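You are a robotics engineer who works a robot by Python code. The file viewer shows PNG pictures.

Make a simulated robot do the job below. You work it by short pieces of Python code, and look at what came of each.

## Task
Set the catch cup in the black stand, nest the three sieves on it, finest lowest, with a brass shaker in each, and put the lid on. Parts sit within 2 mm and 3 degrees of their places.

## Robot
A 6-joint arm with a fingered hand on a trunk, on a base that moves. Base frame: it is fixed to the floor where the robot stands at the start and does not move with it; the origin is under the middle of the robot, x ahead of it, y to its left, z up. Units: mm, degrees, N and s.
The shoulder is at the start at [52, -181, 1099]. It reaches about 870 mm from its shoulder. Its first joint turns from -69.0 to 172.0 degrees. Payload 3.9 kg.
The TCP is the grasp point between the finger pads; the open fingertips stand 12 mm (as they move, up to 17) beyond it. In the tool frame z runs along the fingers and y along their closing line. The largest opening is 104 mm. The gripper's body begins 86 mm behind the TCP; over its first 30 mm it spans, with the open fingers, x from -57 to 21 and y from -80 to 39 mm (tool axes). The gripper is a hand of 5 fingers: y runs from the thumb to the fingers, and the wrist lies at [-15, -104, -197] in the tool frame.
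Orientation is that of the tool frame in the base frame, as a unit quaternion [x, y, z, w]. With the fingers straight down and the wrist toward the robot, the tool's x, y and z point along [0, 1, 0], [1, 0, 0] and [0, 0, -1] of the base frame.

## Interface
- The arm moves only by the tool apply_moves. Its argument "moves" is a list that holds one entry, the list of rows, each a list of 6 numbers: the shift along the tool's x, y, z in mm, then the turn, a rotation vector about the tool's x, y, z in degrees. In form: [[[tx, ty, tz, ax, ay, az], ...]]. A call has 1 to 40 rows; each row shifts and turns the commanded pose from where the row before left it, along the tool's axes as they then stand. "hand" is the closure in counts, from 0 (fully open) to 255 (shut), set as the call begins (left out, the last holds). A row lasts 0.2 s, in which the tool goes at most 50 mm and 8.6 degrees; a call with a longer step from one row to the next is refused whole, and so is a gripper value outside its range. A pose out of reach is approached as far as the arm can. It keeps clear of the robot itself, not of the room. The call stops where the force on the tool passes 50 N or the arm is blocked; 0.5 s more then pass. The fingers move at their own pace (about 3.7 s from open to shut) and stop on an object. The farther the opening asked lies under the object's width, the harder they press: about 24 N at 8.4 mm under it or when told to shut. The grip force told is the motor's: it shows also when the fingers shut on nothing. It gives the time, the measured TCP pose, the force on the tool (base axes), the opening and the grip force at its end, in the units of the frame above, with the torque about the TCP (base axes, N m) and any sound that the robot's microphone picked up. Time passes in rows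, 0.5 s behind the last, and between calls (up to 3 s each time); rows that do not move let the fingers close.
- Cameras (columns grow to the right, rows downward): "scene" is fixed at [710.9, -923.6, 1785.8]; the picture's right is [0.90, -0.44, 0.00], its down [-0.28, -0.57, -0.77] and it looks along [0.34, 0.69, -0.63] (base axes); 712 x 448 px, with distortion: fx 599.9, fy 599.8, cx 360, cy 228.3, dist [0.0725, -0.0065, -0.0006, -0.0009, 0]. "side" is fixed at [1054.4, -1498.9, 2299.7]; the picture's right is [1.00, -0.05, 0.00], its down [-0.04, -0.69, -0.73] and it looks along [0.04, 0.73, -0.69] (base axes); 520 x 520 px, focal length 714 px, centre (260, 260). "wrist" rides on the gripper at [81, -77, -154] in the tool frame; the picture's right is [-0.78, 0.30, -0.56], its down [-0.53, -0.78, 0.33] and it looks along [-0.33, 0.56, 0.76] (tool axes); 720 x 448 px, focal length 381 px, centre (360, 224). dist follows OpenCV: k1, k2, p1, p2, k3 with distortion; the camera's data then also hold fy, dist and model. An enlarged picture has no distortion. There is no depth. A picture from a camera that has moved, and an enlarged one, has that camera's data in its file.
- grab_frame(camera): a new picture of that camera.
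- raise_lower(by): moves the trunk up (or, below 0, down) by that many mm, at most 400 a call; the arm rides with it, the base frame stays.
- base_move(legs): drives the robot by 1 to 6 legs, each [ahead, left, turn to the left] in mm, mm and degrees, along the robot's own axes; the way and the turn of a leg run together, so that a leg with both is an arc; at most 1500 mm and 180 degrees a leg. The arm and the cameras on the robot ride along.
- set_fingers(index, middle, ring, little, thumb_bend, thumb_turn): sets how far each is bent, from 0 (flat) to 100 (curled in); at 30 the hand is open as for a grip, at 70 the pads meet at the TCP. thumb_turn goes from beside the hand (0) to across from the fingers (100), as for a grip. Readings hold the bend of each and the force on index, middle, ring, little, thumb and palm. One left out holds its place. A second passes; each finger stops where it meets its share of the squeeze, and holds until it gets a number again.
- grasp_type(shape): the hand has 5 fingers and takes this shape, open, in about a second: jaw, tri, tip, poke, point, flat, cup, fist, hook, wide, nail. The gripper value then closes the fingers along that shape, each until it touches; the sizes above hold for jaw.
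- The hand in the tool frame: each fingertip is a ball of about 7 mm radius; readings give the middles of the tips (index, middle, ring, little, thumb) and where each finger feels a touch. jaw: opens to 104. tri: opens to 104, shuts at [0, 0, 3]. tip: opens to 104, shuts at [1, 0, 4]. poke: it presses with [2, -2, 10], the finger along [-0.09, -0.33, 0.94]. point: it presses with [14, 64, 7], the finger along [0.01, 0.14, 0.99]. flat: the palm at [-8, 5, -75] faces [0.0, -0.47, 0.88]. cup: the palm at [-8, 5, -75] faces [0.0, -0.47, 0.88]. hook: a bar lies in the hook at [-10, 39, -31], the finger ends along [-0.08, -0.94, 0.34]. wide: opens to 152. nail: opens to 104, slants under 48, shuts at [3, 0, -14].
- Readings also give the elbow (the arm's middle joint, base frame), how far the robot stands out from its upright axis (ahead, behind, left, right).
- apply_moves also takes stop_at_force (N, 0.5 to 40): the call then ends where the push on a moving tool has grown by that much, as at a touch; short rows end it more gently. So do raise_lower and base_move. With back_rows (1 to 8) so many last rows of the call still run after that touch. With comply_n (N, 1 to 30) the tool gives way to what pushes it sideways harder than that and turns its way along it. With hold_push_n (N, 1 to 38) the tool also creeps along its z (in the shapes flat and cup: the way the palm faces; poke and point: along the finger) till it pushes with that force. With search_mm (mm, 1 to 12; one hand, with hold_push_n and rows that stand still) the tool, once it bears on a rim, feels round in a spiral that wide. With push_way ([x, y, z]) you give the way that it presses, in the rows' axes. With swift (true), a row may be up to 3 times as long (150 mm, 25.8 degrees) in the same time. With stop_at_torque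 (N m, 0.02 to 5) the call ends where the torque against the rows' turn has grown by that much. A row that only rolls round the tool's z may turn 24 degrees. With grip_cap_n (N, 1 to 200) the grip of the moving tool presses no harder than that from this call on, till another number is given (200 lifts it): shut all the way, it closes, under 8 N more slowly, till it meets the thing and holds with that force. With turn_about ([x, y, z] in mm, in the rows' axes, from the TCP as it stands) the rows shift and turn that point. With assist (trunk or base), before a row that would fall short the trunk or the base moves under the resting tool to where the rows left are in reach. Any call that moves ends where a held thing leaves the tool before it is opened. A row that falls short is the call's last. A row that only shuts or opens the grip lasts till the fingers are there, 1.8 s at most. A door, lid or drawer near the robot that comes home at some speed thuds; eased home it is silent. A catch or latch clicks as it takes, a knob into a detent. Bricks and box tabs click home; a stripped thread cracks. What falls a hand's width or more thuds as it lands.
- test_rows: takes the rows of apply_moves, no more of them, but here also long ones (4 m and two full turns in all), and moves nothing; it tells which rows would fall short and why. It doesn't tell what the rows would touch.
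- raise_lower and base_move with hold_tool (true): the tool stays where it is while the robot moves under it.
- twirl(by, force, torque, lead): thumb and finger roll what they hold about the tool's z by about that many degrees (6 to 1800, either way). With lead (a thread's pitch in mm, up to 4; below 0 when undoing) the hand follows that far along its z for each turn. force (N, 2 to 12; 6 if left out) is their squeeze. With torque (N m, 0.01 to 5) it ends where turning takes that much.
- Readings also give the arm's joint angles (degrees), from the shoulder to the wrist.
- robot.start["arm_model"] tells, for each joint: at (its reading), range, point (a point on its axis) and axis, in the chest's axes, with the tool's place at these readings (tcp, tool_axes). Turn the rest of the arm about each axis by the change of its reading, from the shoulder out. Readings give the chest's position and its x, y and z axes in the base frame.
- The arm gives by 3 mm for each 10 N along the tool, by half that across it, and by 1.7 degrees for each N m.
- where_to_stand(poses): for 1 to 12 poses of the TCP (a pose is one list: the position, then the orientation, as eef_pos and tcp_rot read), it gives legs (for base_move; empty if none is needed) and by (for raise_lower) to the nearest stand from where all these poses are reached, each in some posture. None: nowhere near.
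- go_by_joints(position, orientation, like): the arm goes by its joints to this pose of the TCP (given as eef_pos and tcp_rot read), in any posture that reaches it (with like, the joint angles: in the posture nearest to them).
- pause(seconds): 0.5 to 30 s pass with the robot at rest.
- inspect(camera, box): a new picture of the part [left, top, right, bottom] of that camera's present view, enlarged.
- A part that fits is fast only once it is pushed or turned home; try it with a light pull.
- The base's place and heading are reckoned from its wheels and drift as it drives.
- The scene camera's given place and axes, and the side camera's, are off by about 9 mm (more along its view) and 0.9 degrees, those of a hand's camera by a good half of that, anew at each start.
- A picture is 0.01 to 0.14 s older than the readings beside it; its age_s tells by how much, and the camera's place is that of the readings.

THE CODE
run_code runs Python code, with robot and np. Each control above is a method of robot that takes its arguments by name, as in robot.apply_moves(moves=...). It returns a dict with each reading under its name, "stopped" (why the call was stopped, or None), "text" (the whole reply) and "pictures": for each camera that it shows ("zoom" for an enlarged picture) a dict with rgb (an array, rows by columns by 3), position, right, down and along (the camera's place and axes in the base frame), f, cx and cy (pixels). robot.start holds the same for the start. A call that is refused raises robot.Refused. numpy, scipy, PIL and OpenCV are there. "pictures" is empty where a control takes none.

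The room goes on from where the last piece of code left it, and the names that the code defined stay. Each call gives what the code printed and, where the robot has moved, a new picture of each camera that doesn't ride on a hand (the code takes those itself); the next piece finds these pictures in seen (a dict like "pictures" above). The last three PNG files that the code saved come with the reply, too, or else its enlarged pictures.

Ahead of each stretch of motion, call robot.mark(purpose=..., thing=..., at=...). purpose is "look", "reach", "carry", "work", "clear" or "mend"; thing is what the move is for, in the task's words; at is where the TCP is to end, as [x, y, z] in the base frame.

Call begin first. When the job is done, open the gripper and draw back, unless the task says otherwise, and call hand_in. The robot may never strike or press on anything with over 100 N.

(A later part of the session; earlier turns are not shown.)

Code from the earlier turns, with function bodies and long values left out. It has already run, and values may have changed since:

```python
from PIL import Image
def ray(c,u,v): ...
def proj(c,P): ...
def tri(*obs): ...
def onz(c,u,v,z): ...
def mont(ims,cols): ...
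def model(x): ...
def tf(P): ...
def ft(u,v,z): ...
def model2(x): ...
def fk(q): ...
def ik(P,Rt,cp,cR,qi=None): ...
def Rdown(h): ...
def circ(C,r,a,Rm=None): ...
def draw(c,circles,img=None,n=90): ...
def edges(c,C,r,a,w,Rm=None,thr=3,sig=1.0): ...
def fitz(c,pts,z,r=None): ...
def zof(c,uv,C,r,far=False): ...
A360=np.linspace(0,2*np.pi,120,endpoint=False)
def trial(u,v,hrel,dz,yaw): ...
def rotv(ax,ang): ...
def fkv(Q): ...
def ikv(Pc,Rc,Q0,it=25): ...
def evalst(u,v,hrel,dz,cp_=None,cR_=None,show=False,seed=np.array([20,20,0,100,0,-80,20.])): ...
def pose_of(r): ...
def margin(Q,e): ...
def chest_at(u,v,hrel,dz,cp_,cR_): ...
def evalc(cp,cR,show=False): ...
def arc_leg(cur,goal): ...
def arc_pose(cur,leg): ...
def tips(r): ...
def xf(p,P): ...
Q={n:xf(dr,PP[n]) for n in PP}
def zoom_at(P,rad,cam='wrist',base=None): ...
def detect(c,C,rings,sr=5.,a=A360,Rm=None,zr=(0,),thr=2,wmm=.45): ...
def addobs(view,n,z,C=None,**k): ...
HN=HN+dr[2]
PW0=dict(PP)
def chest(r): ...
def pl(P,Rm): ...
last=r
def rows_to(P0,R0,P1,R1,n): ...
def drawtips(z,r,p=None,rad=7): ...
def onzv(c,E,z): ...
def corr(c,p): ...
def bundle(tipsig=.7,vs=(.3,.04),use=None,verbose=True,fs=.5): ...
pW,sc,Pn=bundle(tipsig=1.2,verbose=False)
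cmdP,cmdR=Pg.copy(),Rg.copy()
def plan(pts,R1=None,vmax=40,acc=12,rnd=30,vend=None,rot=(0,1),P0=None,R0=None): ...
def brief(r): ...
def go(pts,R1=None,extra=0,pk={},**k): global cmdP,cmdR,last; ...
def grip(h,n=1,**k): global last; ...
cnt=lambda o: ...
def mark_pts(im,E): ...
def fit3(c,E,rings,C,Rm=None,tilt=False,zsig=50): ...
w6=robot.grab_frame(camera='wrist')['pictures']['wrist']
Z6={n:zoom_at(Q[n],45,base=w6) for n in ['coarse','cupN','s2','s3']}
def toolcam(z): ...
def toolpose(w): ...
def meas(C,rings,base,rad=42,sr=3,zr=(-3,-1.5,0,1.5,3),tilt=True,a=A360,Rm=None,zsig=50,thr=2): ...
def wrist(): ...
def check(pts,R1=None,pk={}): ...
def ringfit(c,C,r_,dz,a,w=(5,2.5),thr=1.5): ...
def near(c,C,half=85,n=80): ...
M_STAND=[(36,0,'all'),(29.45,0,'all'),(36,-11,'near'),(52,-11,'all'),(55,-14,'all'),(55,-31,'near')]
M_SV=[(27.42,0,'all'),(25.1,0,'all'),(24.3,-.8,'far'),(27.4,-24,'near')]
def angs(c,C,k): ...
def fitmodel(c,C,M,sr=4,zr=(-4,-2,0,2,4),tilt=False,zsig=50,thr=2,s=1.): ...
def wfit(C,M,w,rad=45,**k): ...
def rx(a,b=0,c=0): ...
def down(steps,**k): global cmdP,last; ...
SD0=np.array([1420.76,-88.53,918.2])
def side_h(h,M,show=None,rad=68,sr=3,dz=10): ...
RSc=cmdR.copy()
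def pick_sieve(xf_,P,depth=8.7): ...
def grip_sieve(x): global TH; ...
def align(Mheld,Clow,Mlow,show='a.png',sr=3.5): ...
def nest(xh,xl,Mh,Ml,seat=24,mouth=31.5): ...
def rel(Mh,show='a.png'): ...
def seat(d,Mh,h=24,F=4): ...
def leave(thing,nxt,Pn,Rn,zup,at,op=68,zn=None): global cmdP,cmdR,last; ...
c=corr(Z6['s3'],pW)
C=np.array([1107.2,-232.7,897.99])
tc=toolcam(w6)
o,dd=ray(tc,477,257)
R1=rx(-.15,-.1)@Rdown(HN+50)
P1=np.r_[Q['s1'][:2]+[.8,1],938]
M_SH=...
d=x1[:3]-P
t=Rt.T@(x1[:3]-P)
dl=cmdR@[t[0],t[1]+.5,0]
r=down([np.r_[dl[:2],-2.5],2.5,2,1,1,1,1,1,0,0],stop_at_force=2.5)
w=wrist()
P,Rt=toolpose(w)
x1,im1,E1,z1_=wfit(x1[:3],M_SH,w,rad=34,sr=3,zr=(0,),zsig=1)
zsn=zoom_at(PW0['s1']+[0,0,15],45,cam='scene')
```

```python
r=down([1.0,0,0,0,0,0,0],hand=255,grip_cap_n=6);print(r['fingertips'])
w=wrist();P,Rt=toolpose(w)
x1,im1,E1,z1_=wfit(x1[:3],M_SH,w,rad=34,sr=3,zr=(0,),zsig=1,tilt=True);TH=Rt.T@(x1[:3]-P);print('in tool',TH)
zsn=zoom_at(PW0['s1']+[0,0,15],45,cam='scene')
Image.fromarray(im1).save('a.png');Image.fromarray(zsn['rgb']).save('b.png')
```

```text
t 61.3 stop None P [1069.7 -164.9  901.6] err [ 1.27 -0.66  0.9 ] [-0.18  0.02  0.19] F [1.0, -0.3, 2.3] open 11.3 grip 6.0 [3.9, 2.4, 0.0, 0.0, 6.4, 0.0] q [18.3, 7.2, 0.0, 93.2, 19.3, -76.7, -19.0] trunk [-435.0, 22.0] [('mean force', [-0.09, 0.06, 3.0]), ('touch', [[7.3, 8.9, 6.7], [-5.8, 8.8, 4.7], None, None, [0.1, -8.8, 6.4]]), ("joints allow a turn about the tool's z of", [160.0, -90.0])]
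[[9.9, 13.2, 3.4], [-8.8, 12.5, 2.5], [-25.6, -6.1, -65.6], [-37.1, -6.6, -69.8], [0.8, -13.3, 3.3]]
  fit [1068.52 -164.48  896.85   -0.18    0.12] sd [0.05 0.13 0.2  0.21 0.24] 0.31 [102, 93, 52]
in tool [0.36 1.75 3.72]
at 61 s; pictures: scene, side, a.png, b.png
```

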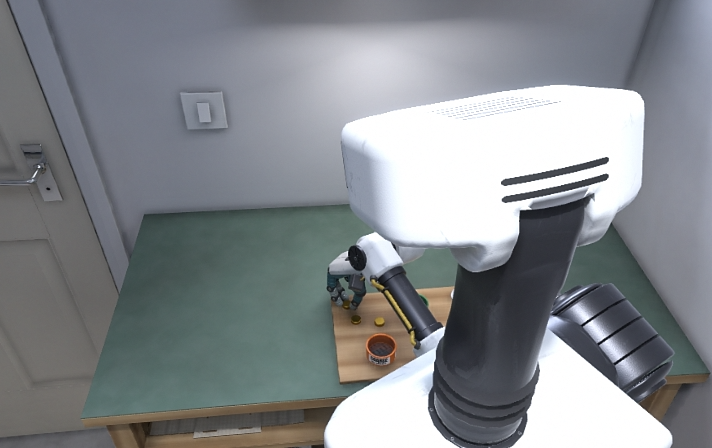

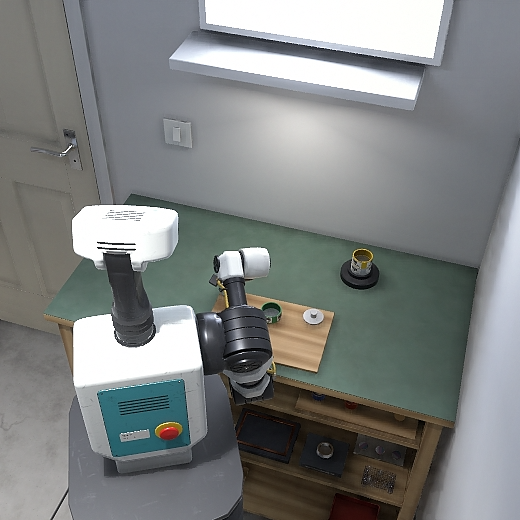

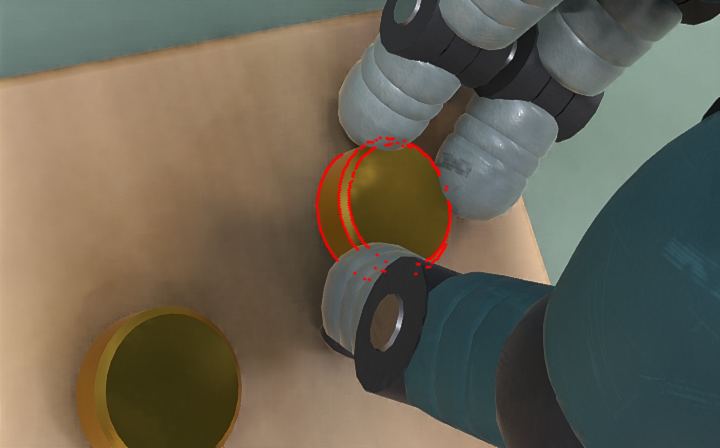

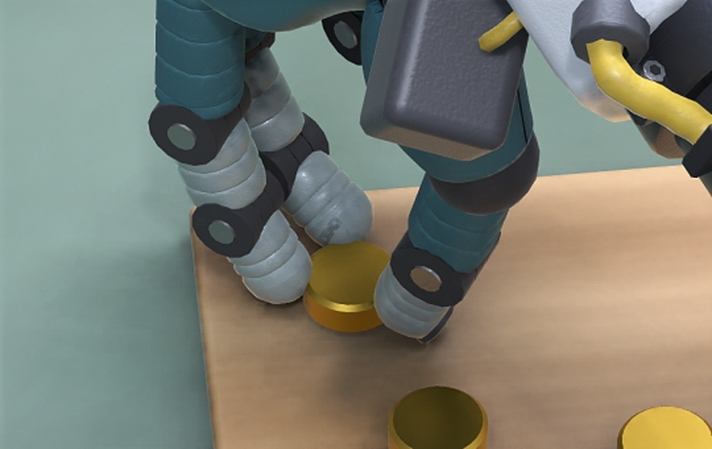

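```python
robot.mark(purpose='carry',thing='brass shaker',at=[1444,-93,958])
r=down([-2,-4,-6,-6]);print(r['fingertips'])
w=wrist();P,Rt=toolpose(w)
xx,im1,E1,z1_=wfit(P+Rt@TH,M_SH,w,rad=34,sr=2,zr=(-2,0,2),zsig=2,tilt=True);print('in tool',Rt.T@(xx[:3]-P))
zsn=zoom_at(PW0['s1']+[0,0,25],45,cam='scene')
Image.fromarray(im1).save('a.png');Image.fromarray(zsn['rgb']).save('b.png')
```

```text
t 62.5 stop stopped in row 4: the held thing left the tool; the commanded pose is now the measured one P [1069.7 -165.3  917.8] err [ 1.27 -1.06 -0.9 ] [-0.3  -0.01  0.19] F [0.2, 0.0, 0.1] open 3.2 grip 0.1 [0.0, 0.1, 0.0, 0.0, 0.0, 0.0] q [19.1, 7.3, 0.0, 95.1, 19.3, -79.4, -18.1] trunk [-435.0, 22.0] [("joints allow a turn about the tool's z of", [160.0, -100.0]), ('stopped in row 4', 'the held thing left the tool; the commanded pose is now the measured one')]
[[9.4, 6.8, 3.7], [-9.2, 6.8, 4.5], [-24.7, -5.6, -60.1], [-36.4, -7.7, -65.9], [0.0, -8.0, 1.8]]
  fit [1070.31 -164.51  913.35    0.09    0.66] sd [0.1  0.28 0.41 0.36 0.5 ] 0.56 [58, 59, 10]
in tool [-0.93  0.56  3.07]
at 63 s; pictures: scene, side, a.png, b.png
```

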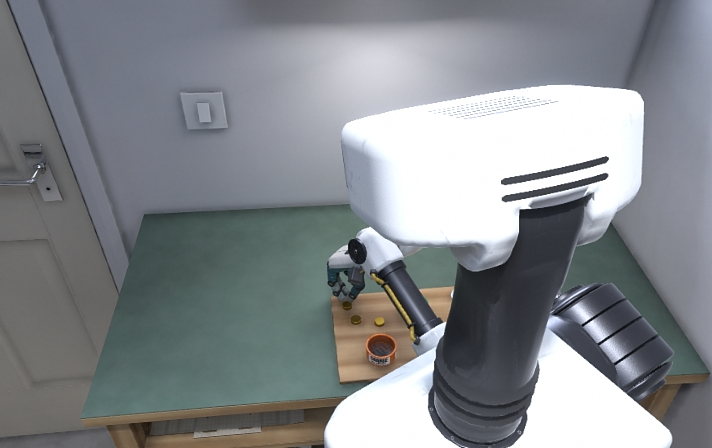

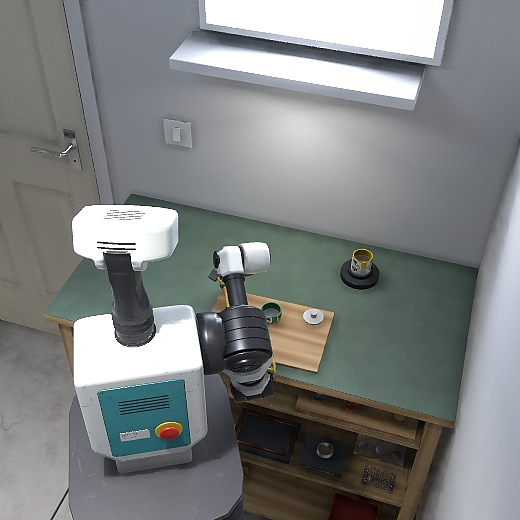

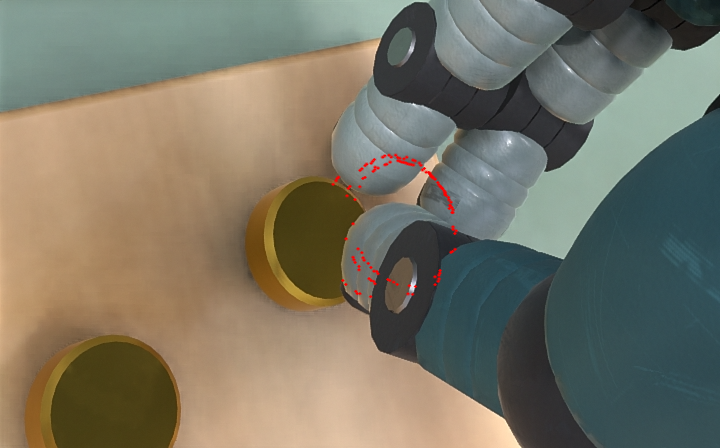

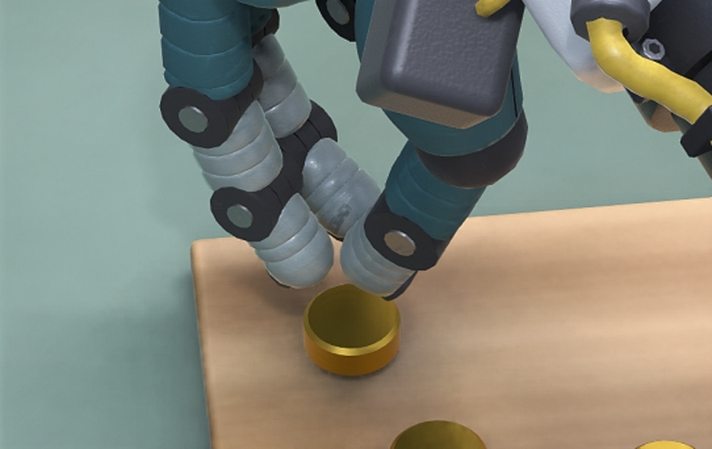

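```python
cmdP,cmdR=pose_of(last)
robot.mark(purpose='mend',thing='brass shaker',at=[1069,-165,890])
r=robot.grasp_type(shape='nail');print(r['opening'],r['fingertips'])
r=grip(cnt(31),13,grip_cap_n=200)
w=wrist();P,Rt=toolpose(w)
x1,im1,E1,z1_=wfit(x1[:3],M_SH,w,rad=50,sr=3,zr=(0,),zsig=1);print('in tool',Rt.T@(x1[:3]-P))
zsn=zoom_at(PW0['s1']+[0,0,30],50,cam='scene')
Image.fromarray(im1).save('a.png');Image.fromarray(zsn['rgb']).save('b.png')
```

```text
93.0 [[1.4, 52.9, 4.4], [-9.3, -4.5, -44.6], [-24.7, -6.4, -55.3], [-36.3, -8.0, -62.3], [0.6, -57.3, 1.7]]
t 67.4 stop None P [1069.7 -165.1  917.8] err [0.  0.2 0. ] [0. 0. 0.] F [-0.2, -0.2, 0.4] open 30.3 grip 0.0 [0.0, 0.0, 0.1, 0.1, 0.0, 0.1] q [19.1, 7.3, 0.0, 95.1, 19.3, -79.4, -18.1] trunk [-435.0, 22.0] [('mean force', [0.05, -0.11, 0.04]), ("joints allow a turn about the tool's z of", [160.0, -100.0])]
tips [[2.4, 22.7, -13.6], [-9.0, -3.5, -46.6], [-24.7, -6.4, -55.3], [-36.3, -8.0, -62.3], [2.2, -23.0, -14.6]]
  fit [1067.97 -167.02  896.58   -0.     -0.  ] sd [0.04 0.1  0.17 0.   0.  ] 0.4 [145, 153, 70]
in tool [ 2.31 -0.62 19.91]
at 67 s; pictures: scene, side, a.png, b.png
```

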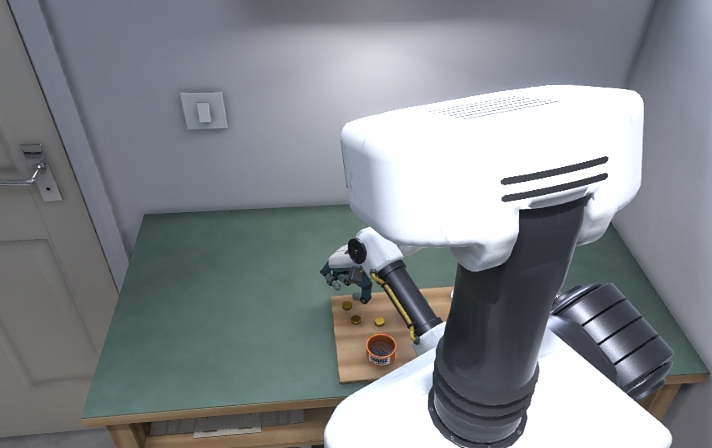

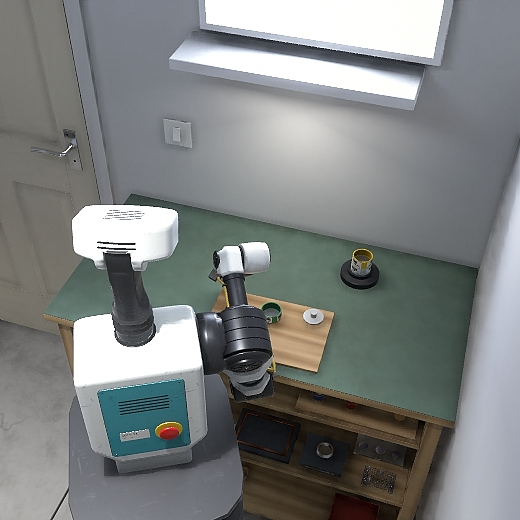

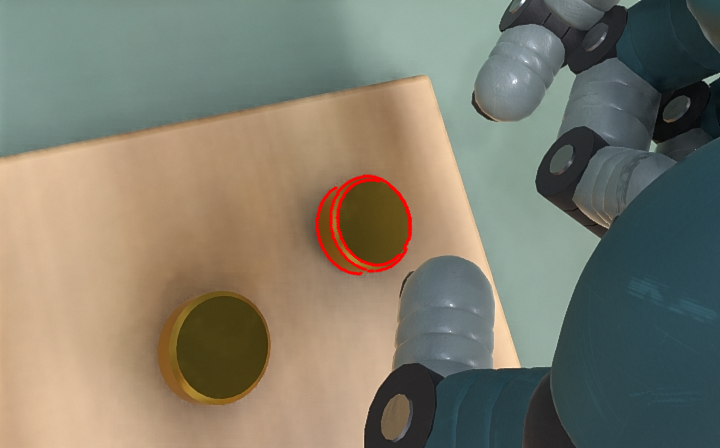

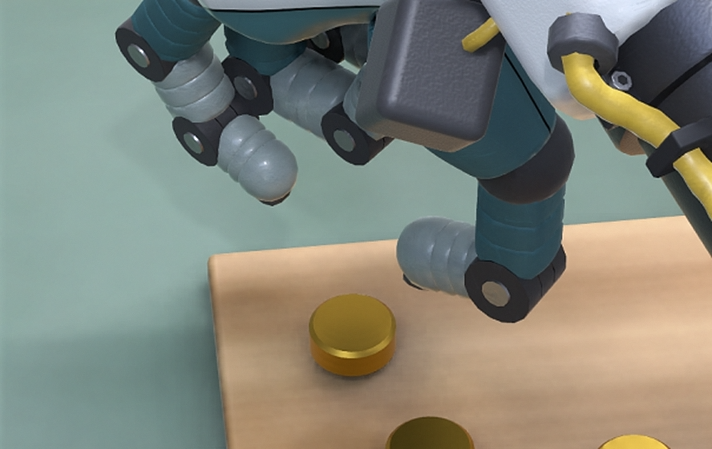

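```python
def push(n,**k):
    global last
    r=robot.apply_moves(moves=[[[0.]*6]*n],hold_push_n=3,**k);last=r;cmdP[2]=r['eef_pos'][2]-.9;brief(r);print('tips',r['fingertips']);return r
r=down([4,5,5,5,5,4,2,1,1,1,1,1,0,0],stop_at_force=2.5)
w=wrist();P,Rt=toolpose(w)
x1,im1,E1,z1_=wfit(x1[:3],M_SH,w,rad=34,sr=3,zr=(0,),zsig=1);t=Rt.T@(x1[:3]-P);print('in tool',t,r['fingertips'])
if t[2]<-11 and abs(t[0]-2.3)<2:
    r=push(2)
    r=push(7,hand=255,grip_cap_n=5)
    w=wrist();P,Rt=toolpose(w)
    x1,im2,E1,z1_=wfit(x1[:3],M_SH,w,rad=34,sr=3,zr=(-2,0,2),zsig=2,tilt=True);TH=Rt.T@(x1[:3]-P);print('in tool',TH)
    im1=mont([im1,im2],2)
zsn=zoom_at(PW0['s1']+[0,0,15],45,cam='scene')
Image.fromarray(im1).save('a.png');Image.fromarray(zsn['rgb']).save('b.png')
```

```text
t 70.5 stop None P [1070.3 -165.6  882.9] err [ 0.6 -0.3  0.1] [0. 0. 0.] F [0.8, -0.1, 0.1] open 30.3 grip 0.1 [0.2, 0.1, 0.1, 0.0, 0.1, 0.0] q [17.8, 6.9, 0.0, 90.4, 19.3, -73.7, -20.0] trunk [-435.0, 22.0] [('mean force', [-0.05, 0.18, -0.01]), ("joints allow a turn about the tool's z of", [150.0, -90.0])]
  fit [1067.85 -165.6   897.54   -0.      0.  ] sd [0.03 0.08 0.11 0.   0.  ] 0.31 [157, 143, 70]
in tool [  2.26  -0.62 -14.39] [[1.7, 22.1, -14.3], [-9.0, -3.5, -46.6], [-24.7, -6.4, -55.3], [-36.3, -8.0, -62.3], [2.2, -23.0, -14.6]]
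t 71.2 stop None P [1069.6 -165.2  882.5] err [-0.1  0.1  0.9] [ 0.11  0.03 -0.  ] F [0.9, 0.4, 2.6] open 31.4 grip 0.1 [2.3, 0.0, 0.1, 0.1, 0.3, 0.0] q [17.7, 6.9, 0.0, 90.3, 19.4, -73.4, -20.1] trunk [-435.0, 22.0] [('mean force', [-0.19, 0.33, 0.84]), ('touch', [[5.5, 19.1, -6.9], None, None, None, [2.2, -23.5, -6.7]]), ("joints allow a turn about the tool's z of", [150.0, -90.0])]
tips [[1.9, 23.3, -13.2], [-9.0, -3.5, -46.6], [-24.7, -6.4, -55.3], [-36.3, -8.0, -62.3], [2.2, -23.0, -14.6]]
t 74.1 stop None P [1069.7 -164.9  882.7] err [0.  0.4 0.9] [ 0.08  0.14 -0.11] F [0.0, -0.3, 3.9] open 15.0 grip 4.9 [9.5, 0.1, 0.1, 0.0, 6.1, 0.1] q [17.8, 7.0, 0.0, 90.3, 19.5, -73.4, -20.1] trunk [-435.0, 22.0] [('mean force', [0.06, 0.24, 3.13]), ('touch', [[5.0, 9.6, -10.3], None, None, None, [2.4, -13.1, -12.9]]), ("joints allow a turn about the tool's z of", [150.0, -90.0])]
tips [[3.7, 10.9, -14.0], [-9.2, -2.6, -57.0], [-24.9, -6.3, -62.9], [-36.0, -5.8, -68.6], [1.7, -18.9, -15.0]]
  fit [1065.89 -171.72  901.09    2.05    3.28] sd [0.09 0.24 0.32 0.34 0.39] 0.56 [54, 74, 24]
in tool [  6.79  -3.89 -19.59]
at 74 s; pictures: scene, side, a.png, b.png
```

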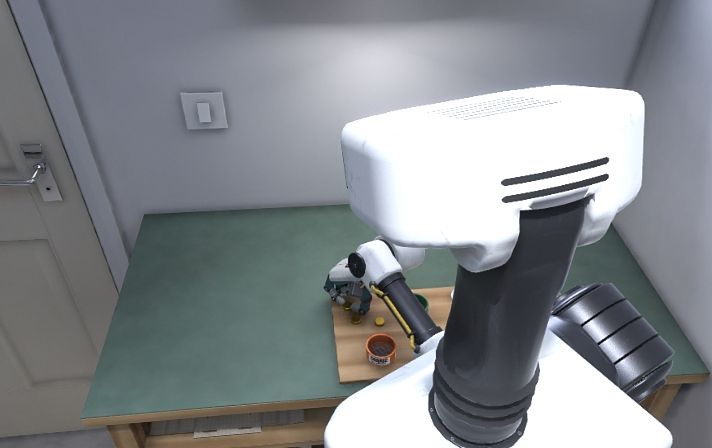

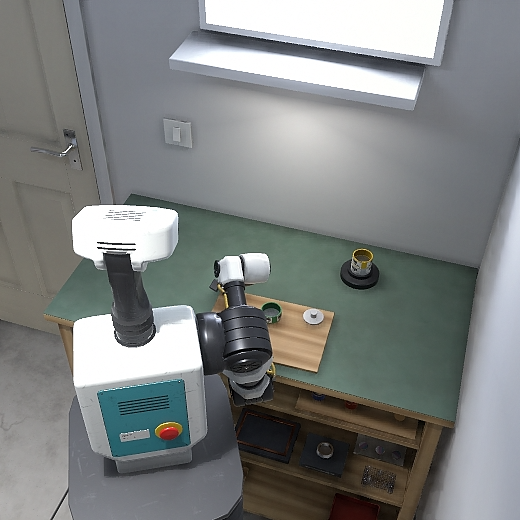

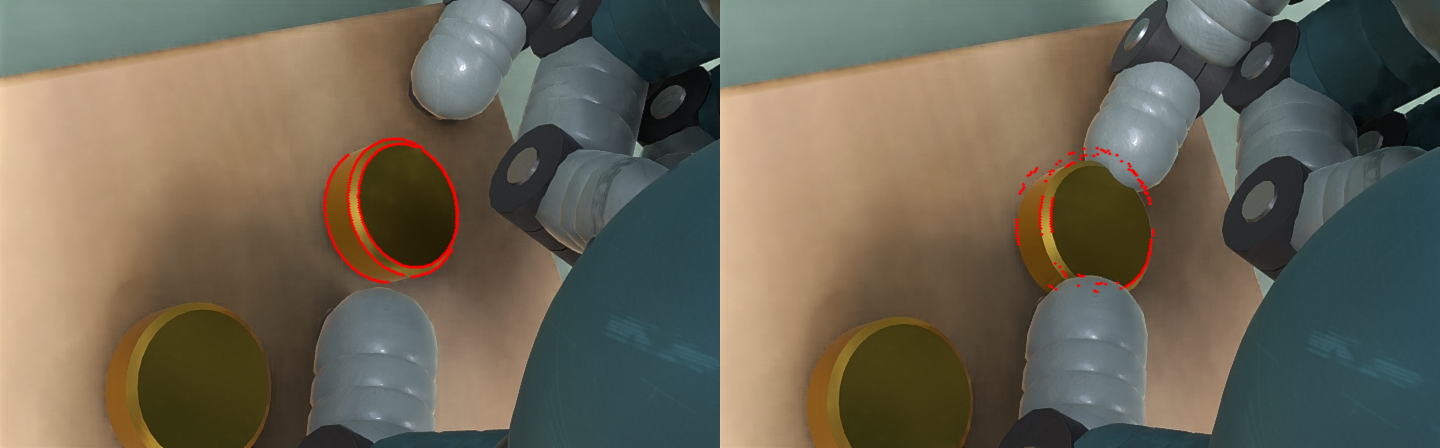

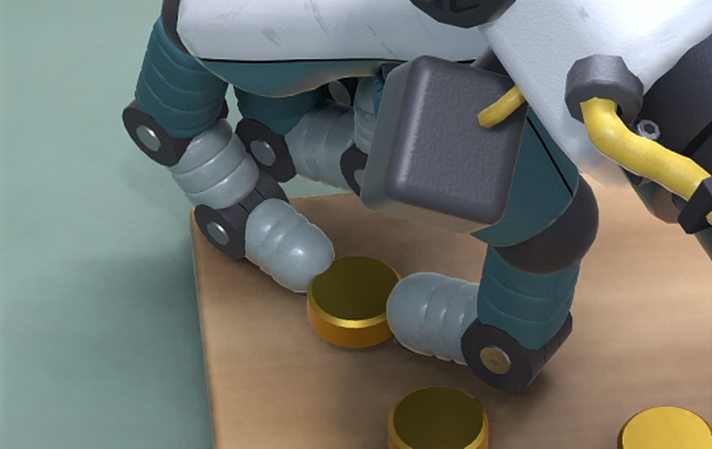

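```python
robot.mark(purpose='carry',thing='brass shaker',at=[1444,-93,945])
r=down([-3,-6,-8,-8,-5]);print(r['fingertips'])
w=wrist();P,Rt=toolpose(w)
xx,im1,E1,z1_=wfit(P+Rt@[3.5,-3.5,-14.5],M_SH,w,rad=34,sr=4,zr=(0,),zsig=1,tilt=True);TH=Rt.T@(xx[:3]-P);print('in tool',TH)
zsn=zoom_at(PW0['s1']+[0,0,35],45,cam='scene')
Image.fromarray(im1).save('a.png');Image.fromarray(zsn['rgb']).save('b.png')
```

```text
t 75.5 stop None P [1068.8 -166.3  910.7] err [-0.9 -1.  -1.1] [-0.   -0.   -0.11] F [0.6, 0.4, 0.0] open 14.1 grip 2.8 [3.9, 0.0, 0.0, 0.0, 3.9, 0.0] q [18.6, 7.2, 0.0, 94.5, 19.3, -78.3, -18.4] trunk [-435.0, 22.0] [('touch', [[4.0, 6.3, -13.0], None, None, None, [3.3, -13.7, -13.0]]), ("joints allow a turn about the tool's z of", [160.0, -100.0])]
[[1.9, 11.4, -14.2], [-8.8, -2.6, -55.2], [-25.2, -4.6, -61.4], [-36.2, -6.5, -67.5], [1.5, -20.4, -14.4]]
  fit [1067.87 -170.65  925.32    1.61    0.89] sd [0.04 0.11 0.16 0.19 0.22] 0.29 [125, 117, 57]
in tool [  4.    -3.22 -14.35]
at 76 s; pictures: scene, side, a.png, b.png
```

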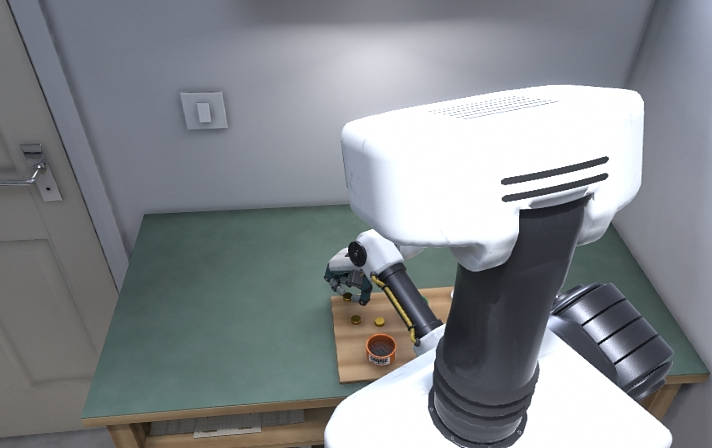

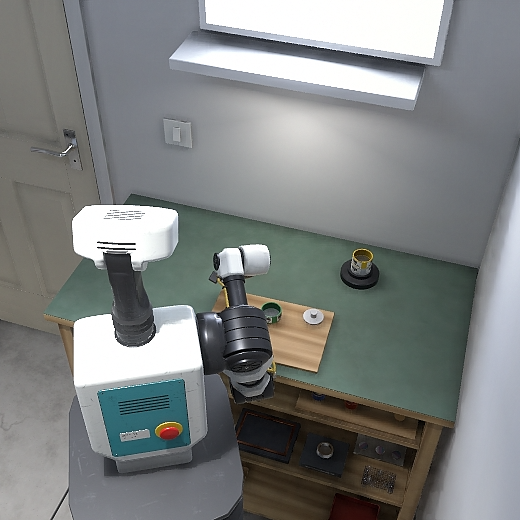

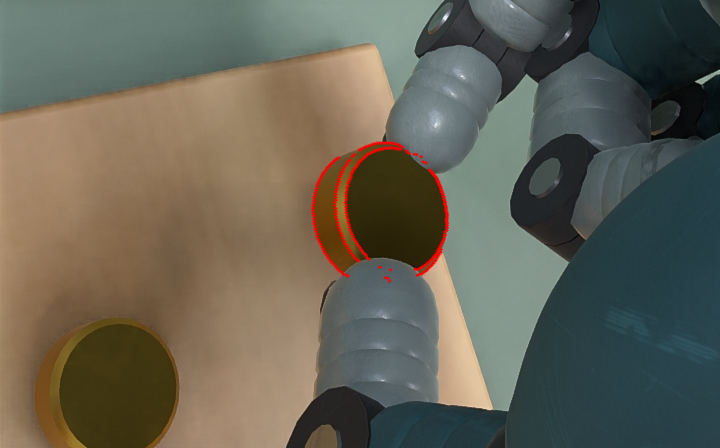

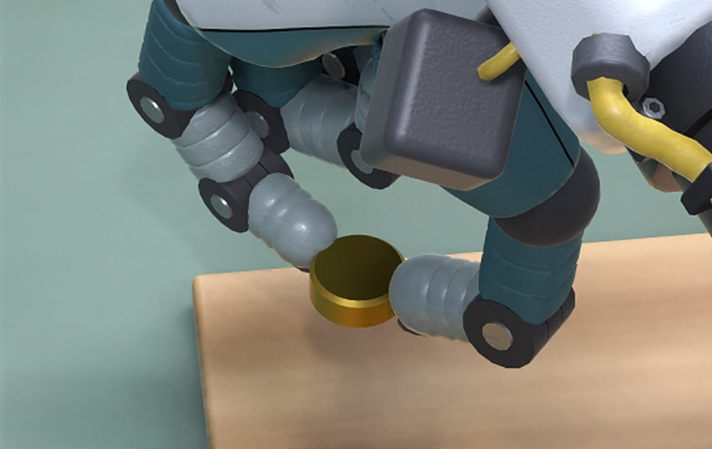

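```python
AX=np.array([1443.5,-92.05])
def carry_shaker(h,off):
    zr=911.6+h
    xy=AX+off-(RSc@(TH*[1,1,0]-[0,2,0]))[:2]
    pts=[np.r_[cmdP[:2]+[3,3],max(cmdP[2]+25,950)],np.r_[xy,zr+28],np.r_[xy,zr+2]];pk=dict(rnd=[(22,40),(60,22)],rot=(.1,.88),vmax=36,acc=8)
    if not check(pts,RSc,pk): return
    robot.mark(purpose='carry',thing='brass shaker',at=[float(xy[0]),float(xy[1]),float(zr-8)])
    r=go(pts,RSc,pk=pk)
    return look_shaker(h,off)
def look_shaker(h,off):
    w=wrist();P,Rt=toolpose(w)
    xx,im1,_,_=wfit(P+Rt@TH,M_SH,w,rad=34,sr=2,zr=(0,),zsig=1,tilt=True)
    xl,im2,_,_=wfit(np.r_[AX+off,910.4+h],M_SV,w,rad=50,sr=4,tilt=True)
    xs,im3,_,_=wfit([1443.5,-91.3,910.4],M_STAND,w,rad=65,sr=3.5,tilt=True)
    print('in tool',Rt.T@(xx[:3]-P),'shaker-sieve',xx-xl,'sieve-stand',xl-xs)
    zd=zoom_at(SD0+[0,0,h],55,cam='side')
    Image.fromarray(mont([im1,im2],2)).save('a.png');Image.fromarray(zd['rgb']).save('b.png')
    return (xx-xl)[:3],xl-xs
d,ls=carry_shaker(49.35,np.array([1.3,-.5]))
```

```text
17 rows; margin [13. 14. 16. 20. 23. 27. 28. 26. 25. 24. 24. 23. 23. 19. 15. 13. 13.] max dq 8.1 every row is in reach
t 80.1 stop None P [1450.8  -89.5  960.9] err [-0.19  0.82 -2.05] [-0.37 -0.04  0.01] F [-0.3, -0.1, -0.6] open 15.5 grip 2.7 [3.4, 0.0, 0.0, 0.1, 3.3, 0.1] q [44.6, 34.9, 0.0, 43.4, 12.9, -57.3, 18.3] trunk [-435.0, 22.0] [('touch', [[3.8, 5.9, -13.6], None, None, None, [2.1, -13.9, -14.4]]), ("joints allow a turn about the tool's z of", [30.0, -30.0])]
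  fit [1444.94  -91.31  977.15   -0.36   -0.89] sd [0.13 0.03 0.17 0.23 0.18] 0.33 [132, 119, 59]
  fit [1443.88  -92.57  961.54   -0.05    0.01] sd [0.04 0.02 0.06 0.08 0.06] 0.39 [127, 124, 39, 57]
  fit [1442.88  -92.03  911.99   -0.05   -0.01] sd [0.02 0.01 0.05 0.04 0.04] 0.43 [120, 118, 68, 114, 118, 58]
in tool [  3.52  -3.18 -15.14] shaker-sieve [ 1.05  1.26 15.61 -0.32 -0.89] sieve-stand [ 1.   -0.54 49.55  0.    0.02]
at 80 s; pictures: scene, side, a.png, b.png
```

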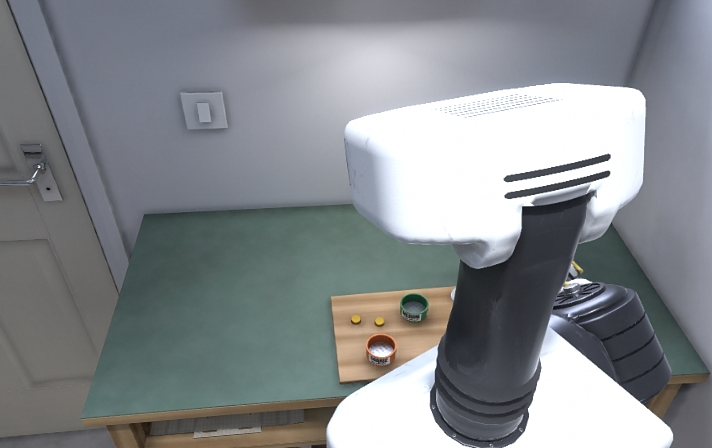

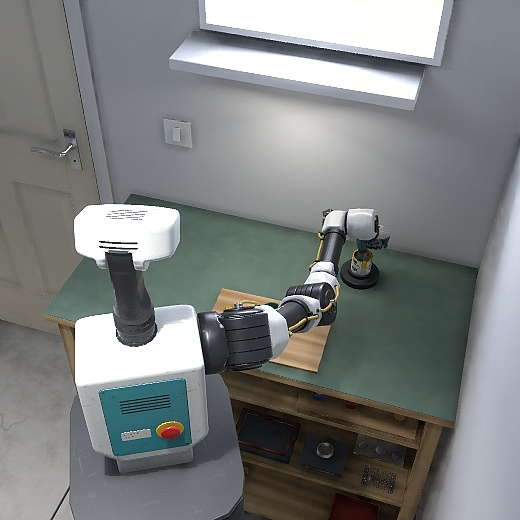

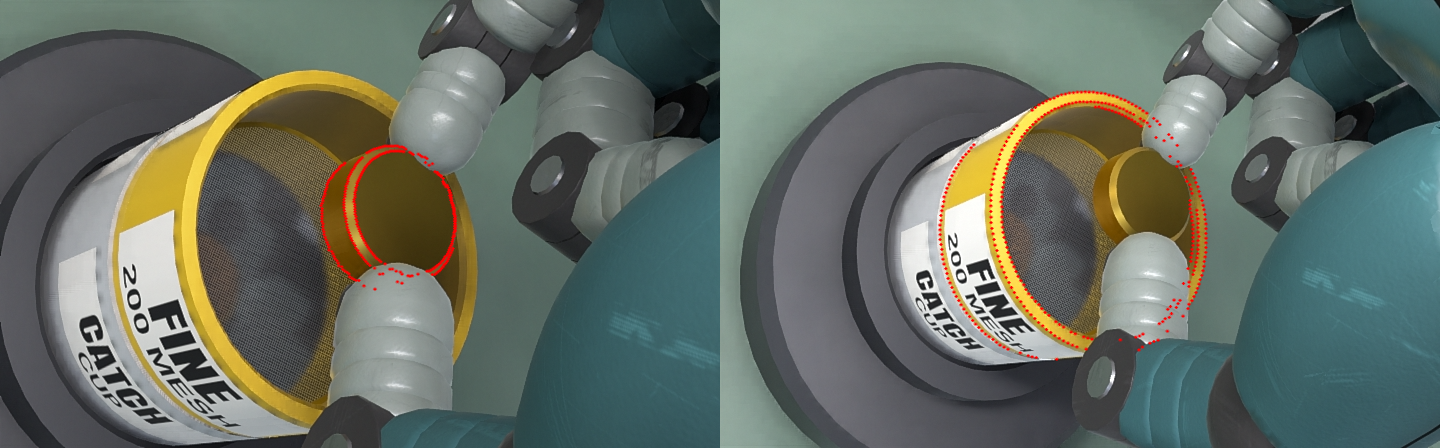

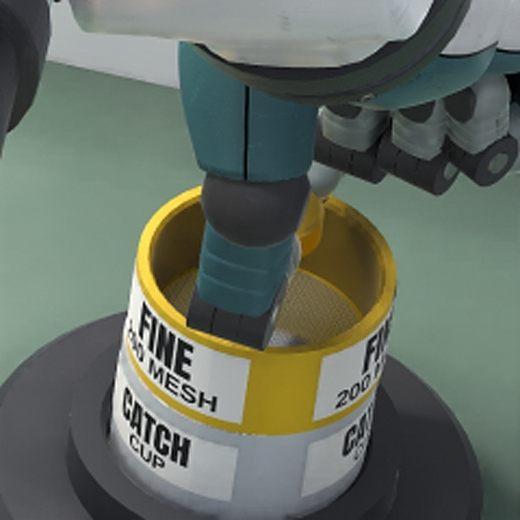

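```python
r=down([2.5,2.5,1.5,1,1,0],stop_at_force=2)
d,ls=look_shaker(49.35,np.array([1.3,-.5]))
robot.mark(purpose='clear',thing='brass shaker',at=[float(cmdP[0]),float(cmdP[1]),990])
r=grip(cnt(24),1)
w=wrist();z=zoom_at(np.r_[AX,955],42,base=w);Image.fromarray(z['rgb']).save('c.png')
```

```text
t 81.4 stop None P [1450.4  -89.   952.9] err [-0.59  1.32 -1.55] [-0.26 -0.07  0.01] F [0.0, -0.9, -0.2] open 15.5 grip 3.0 [3.3, 0.0, 0.0, 0.0, 3.3, 0.1] q [44.9, 34.5, 0.0, 41.5, 12.7, -55.6, 18.0] trunk [-435.0, 22.0] [('touch', [[3.6, 5.7, -14.0], None, None, None, [2.0, -14.0, -14.6]]), ("joints allow a turn about the tool's z of", [30.0, -20.0])]
  fit [1445.2   -91.54  968.36   -0.13   -1.17] sd [0.13 0.03 0.17 0.23 0.18] 0.32 [127, 122, 58]
  fit [1444.09  -92.99  960.76   -0.06    0.07] sd [0.04 0.02 0.06 0.07 0.05] 0.39 [128, 125, 55, 61]
  fit [1443.02  -92.43  911.27   -0.01    0.05] sd [0.02 0.01 0.05 0.04 0.04] 0.42 [106, 110, 67, 105, 113, 58]
in tool [  3.55  -3.2  -15.21] shaker-sieve [ 1.11  1.45  7.59 -0.08 -1.23] sieve-stand [ 1.07 -0.56 49.49 -0.04  0.02]
t 82.8 stop None P [1450.8  -88.8  952.8] err [-0.19  1.52 -1.65] [-0.26 -0.07  0.01] F [0.0, 0.4, 0.1] open 24.1 grip 0.1 [0.4, 0.0, 0.0, 0.0, 0.1, 0.0] q [45.0, 34.5, 0.0, 41.2, 12.7, -55.4, 17.9] trunk [-435.0, 22.0] [('mean force', [0.0, -0.15, 0.22]), ('touch', [[5.9, 19.7, -7.6], None, None, None, None]), ("joints allow a turn about the tool's z of", [30.0, -20.0])]
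tips [[2.2, 18.7, -13.7], [-9.8, -4.4, -47.4], [-24.6, -7.5, -57.4], [-37.3, -7.4, -63.9], [1.5, -19.4, -14.7]]
at 83 s; pictures: scene, side, a.png, b.png, c.png
```

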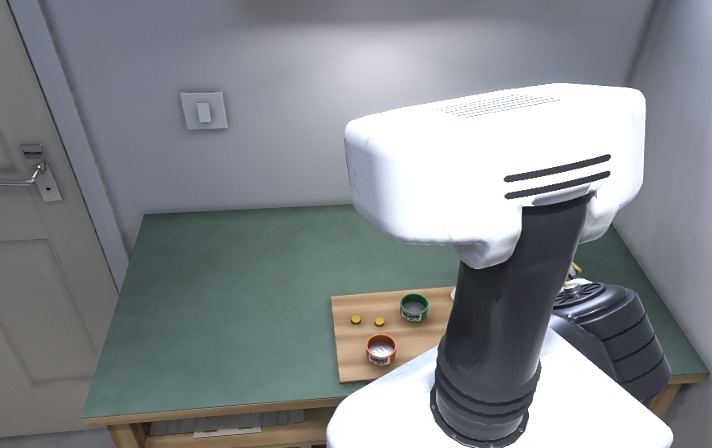

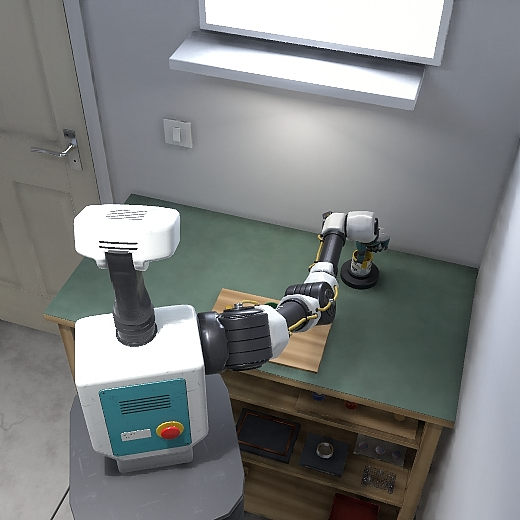

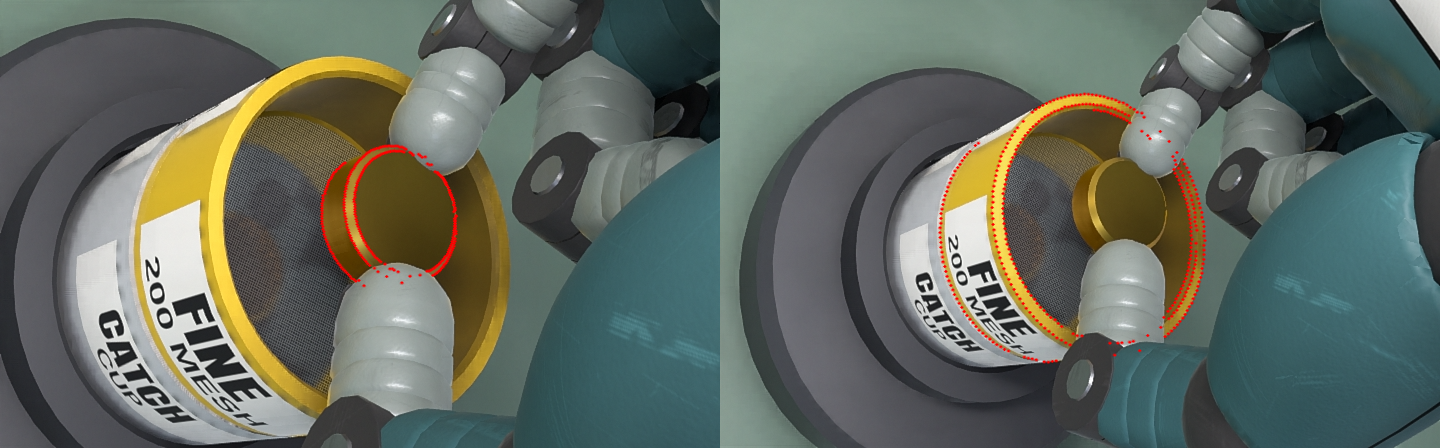

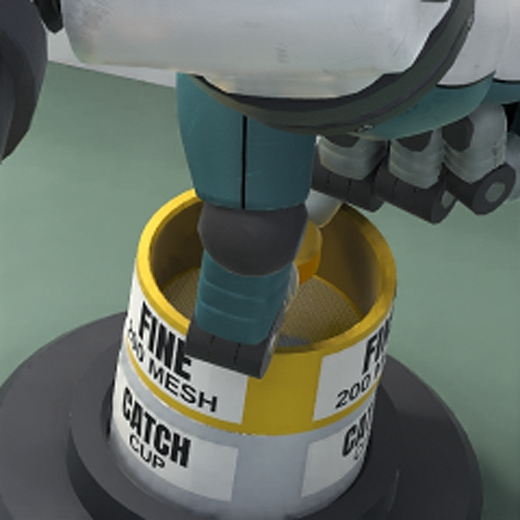

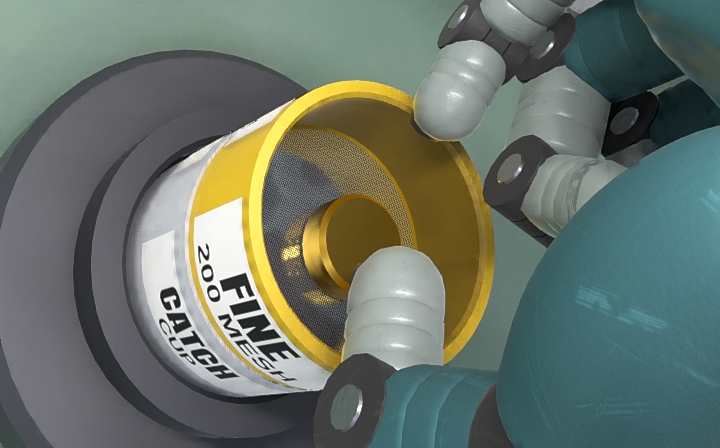

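```python
xl,im2,_,_=wfit(np.r_[AX+[1,-.5],960.5],M_SV,w,rad=50,sr=3,tilt=True)
xs,im3,_,_=wfit([1443.5,-91.3,910.4],M_STAND,w,rad=65,sr=3.5,tilt=True)
C=onz(corr(z,pW),363,240,xl[2]-13)
xx,im1,_,_=wfit(C,M_SH,w,rad=25,sr=3,zr=(-2,0,2),zsig=3,tilt=True)
print('shaker-sieve',xx-xl,'sieve-stand',xl-xs);Image.fromarray(im1).save('a.png')
```

```text
fit [1444.11  -92.91  960.72   -0.18    0.13] sd [0.04 0.02 0.06 0.08 0.05] 0.4 [129, 131, 64, 56]
  fit [1443.07  -92.47  911.15    0.01    0.07] sd [0.02 0.01 0.05 0.04 0.04] 0.43 [107, 103, 66, 120, 123, 57]
  fit [1449.09  -94.93  947.62   -0.03    0.44] sd [0.15 0.03 0.22 0.23 0.18] 0.24 [115, 106, 66]
shaker-sieve [  4.98  -2.02 -13.1    0.14   0.31] sieve-stand [ 1.04 -0.44 49.57 -0.19  0.06]
at 83 s; pictures: a.png
```

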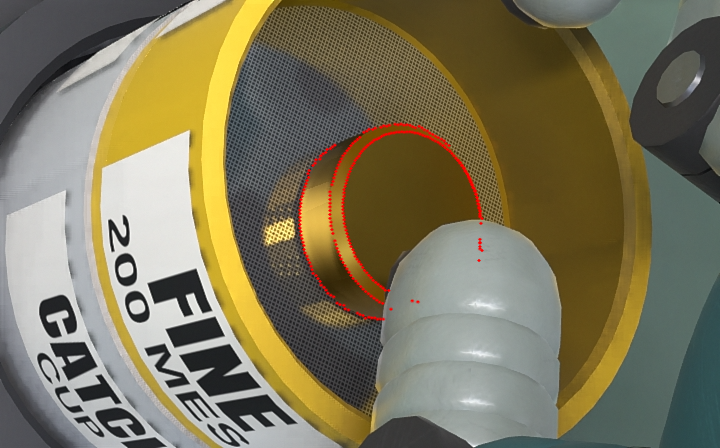

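```python
P,Rt=toolpose(w);so=(xx-xl)[:3]
dxy=(xx[:3]-P-Rt@[-1.5,58.8,0])[:2]
robot.mark(purpose='mend',thing='brass shaker',at=[float(cmdP[0]+dxy[0]),float(cmdP[1]+dxy[1]),960])
r=go([cmdP+[0,0,18],cmdP+np.r_[dxy,30]],pk=dict(vmax=20,acc=8,rnd=[(10,25)]))
r=robot.grasp_type(shape='tri');last=r;print(r['fingertips'])
def look_in(h,so,sr=3):
    w=wrist();P,Rt=toolpose(w)
    xs,im3,_,_=wfit([1443.5,-91.8,910.6],M_STAND,w,rad=65,sr=3.5,tilt=True)
    xl,im2,_,_=wfit(xs[:3]+[.5,-.3,h],M_SV,w,rad=45,sr=2,tilt=True,zr=(-1,0,1))
    xx,im1,_,_=wfit(xl[:3]+np.r_[so[:2],-13.05],M_SH[:2],w,rad=25,sr=sr,zr=(0,),zsig=.02)
    t=Rt.T@(xx[:3]-P)
    print('shaker-sieve',(xx-xl)[:3],'sieve-stand',xl-xs,'shaker in tool',t);Image.fromarray(mont([im1,im2],2)).save('a.png')
    return (xx-xl)[:3],xl-xs,t
so,ls,t=look_in(49.5,so)
```

```text
t 85.3 stop None P [1416.9 -142.4  983.9] err [ 0.35  0.93 -0.55] [-0.26 -0.07  0.01] F [1.0, 0.9, 0.4] open 24.2 grip 0.1 [0.0, 0.0, 0.0, 0.1, 0.0, 0.1] q [24.7, 40.7, 0.0, 75.3, 18.5, -70.7, 31.1] trunk [-435.0, 22.0] [("joints allow a turn about the tool's z of", [80.0, -70.0])]
[[7.9, 57.6, 2.5], [-8.5, 54.1, 3.3], [-24.8, -7.6, -55.0], [-35.8, -8.3, -62.1], [0.9, -57.9, 2.4]]
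  fit [1443.96  -91.88  909.61   -0.04    0.05] sd [0.02 0.02 0.05 0.03 0.04] 0.46 [97, 98, 69, 123, 123, 69]
  fit [1444.88  -92.55  959.29   -0.03    0.04] sd [0.05 0.03 0.07 0.06 0.05] 0.38 [134, 132, 53, 67]
  fit [1449.84  -94.49  946.24    0.     -0.  ] sd [0.02 0.01 0.02 0.   0.  ] 0.26 [146, 150]
shaker-sieve [  4.96  -1.94 -13.05] sieve-stand [ 0.91 -0.67 49.68  0.   -0.01] shaker in tool [-2.03 58.27 35.52]
at 86 s; pictures: scene, side, a.png
```

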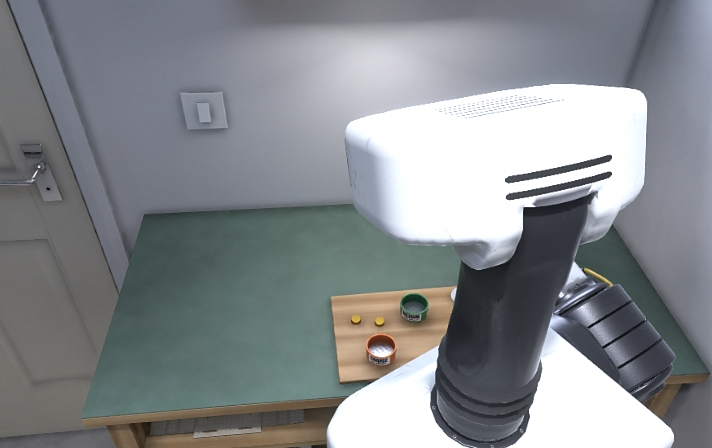

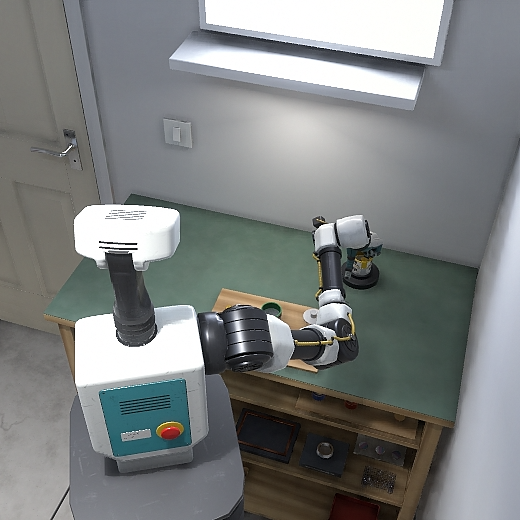

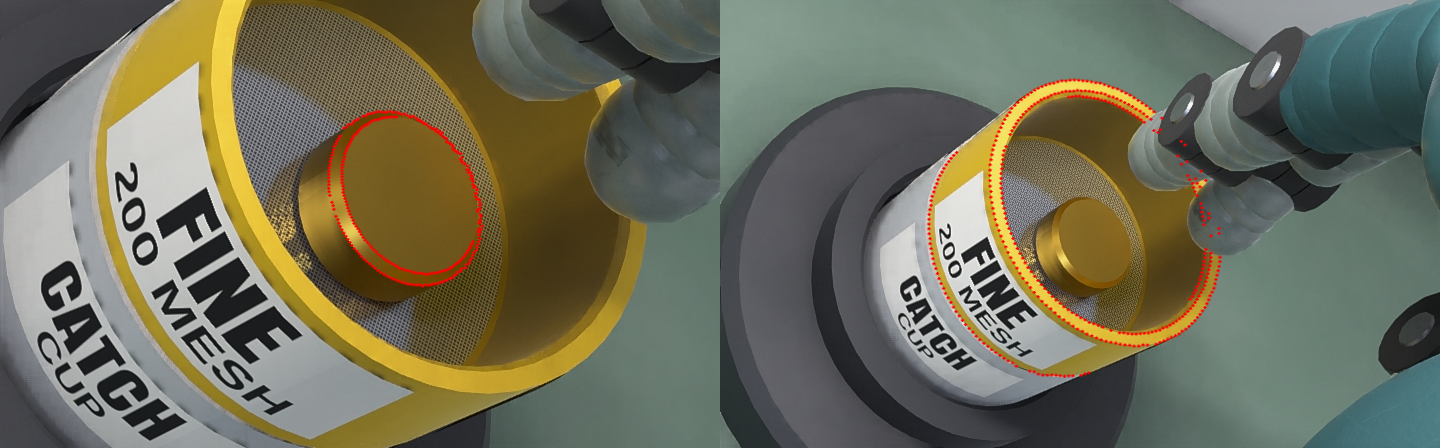

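```python
dl=cmdR@[t[0]+1.5,t[1]-58,0]
r=down([np.r_[dl[:2],-4],5,5,4,2,1.5,1,.7,.7,.7,.7,.7,0,0],stop_at_force=2);print(r['fingertips'])
so,ls,t=look_in(49.5,so)
```

```text
t 89.3 stop None P [1416.7 -141.7  957. ] err [-0.45  1.69 -1.45] [-0.15 -0.11  0.01] F [-0.1, 0.3, 2.0] open 102.8 grip 0.0 [0.0, 1.3, 0.0, 0.0, 0.0, 0.1] q [23.8, 39.2, 0.0, 72.4, 17.2, -66.9, 31.0] trunk [-435.0, 22.0] [('mean force', [0.09, -0.29, 1.02]), ('touch', [None, [-7.4, 61.8, 10.9], None, None, None]), ("joints allow a turn about the tool's z of", [70.0, -60.0])]
[[9.1, 57.3, 2.1], [-8.7, 59.0, 4.5], [-24.8, -7.6, -55.0], [-35.8, -8.3, -62.1], [1.1, -59.7, 1.7]]
  fit [1443.6   -92.21  911.67    0.05    0.05] sd [0.03 0.02 0.05 0.03 0.03] 0.46 [99, 99, 69, 125, 124, 68]
  fit [1444.5   -92.81  961.18    0.08   -0.03] sd [0.05 0.03 0.06 0.05 0.05] 0.39 [139, 140, 49, 64]
  fit [1449.46  -94.55  948.13   -0.      0.  ] sd [0.02 0.02 0.02 0.   0.  ] 0.34 [104, 109]
shaker-sieve [  4.96  -1.74 -13.05] sieve-stand [ 0.9  -0.6  49.51  0.03 -0.07] shaker in tool [-2.04 58.56 10.5 ]
at 89 s; pictures: scene, side, a.png
```

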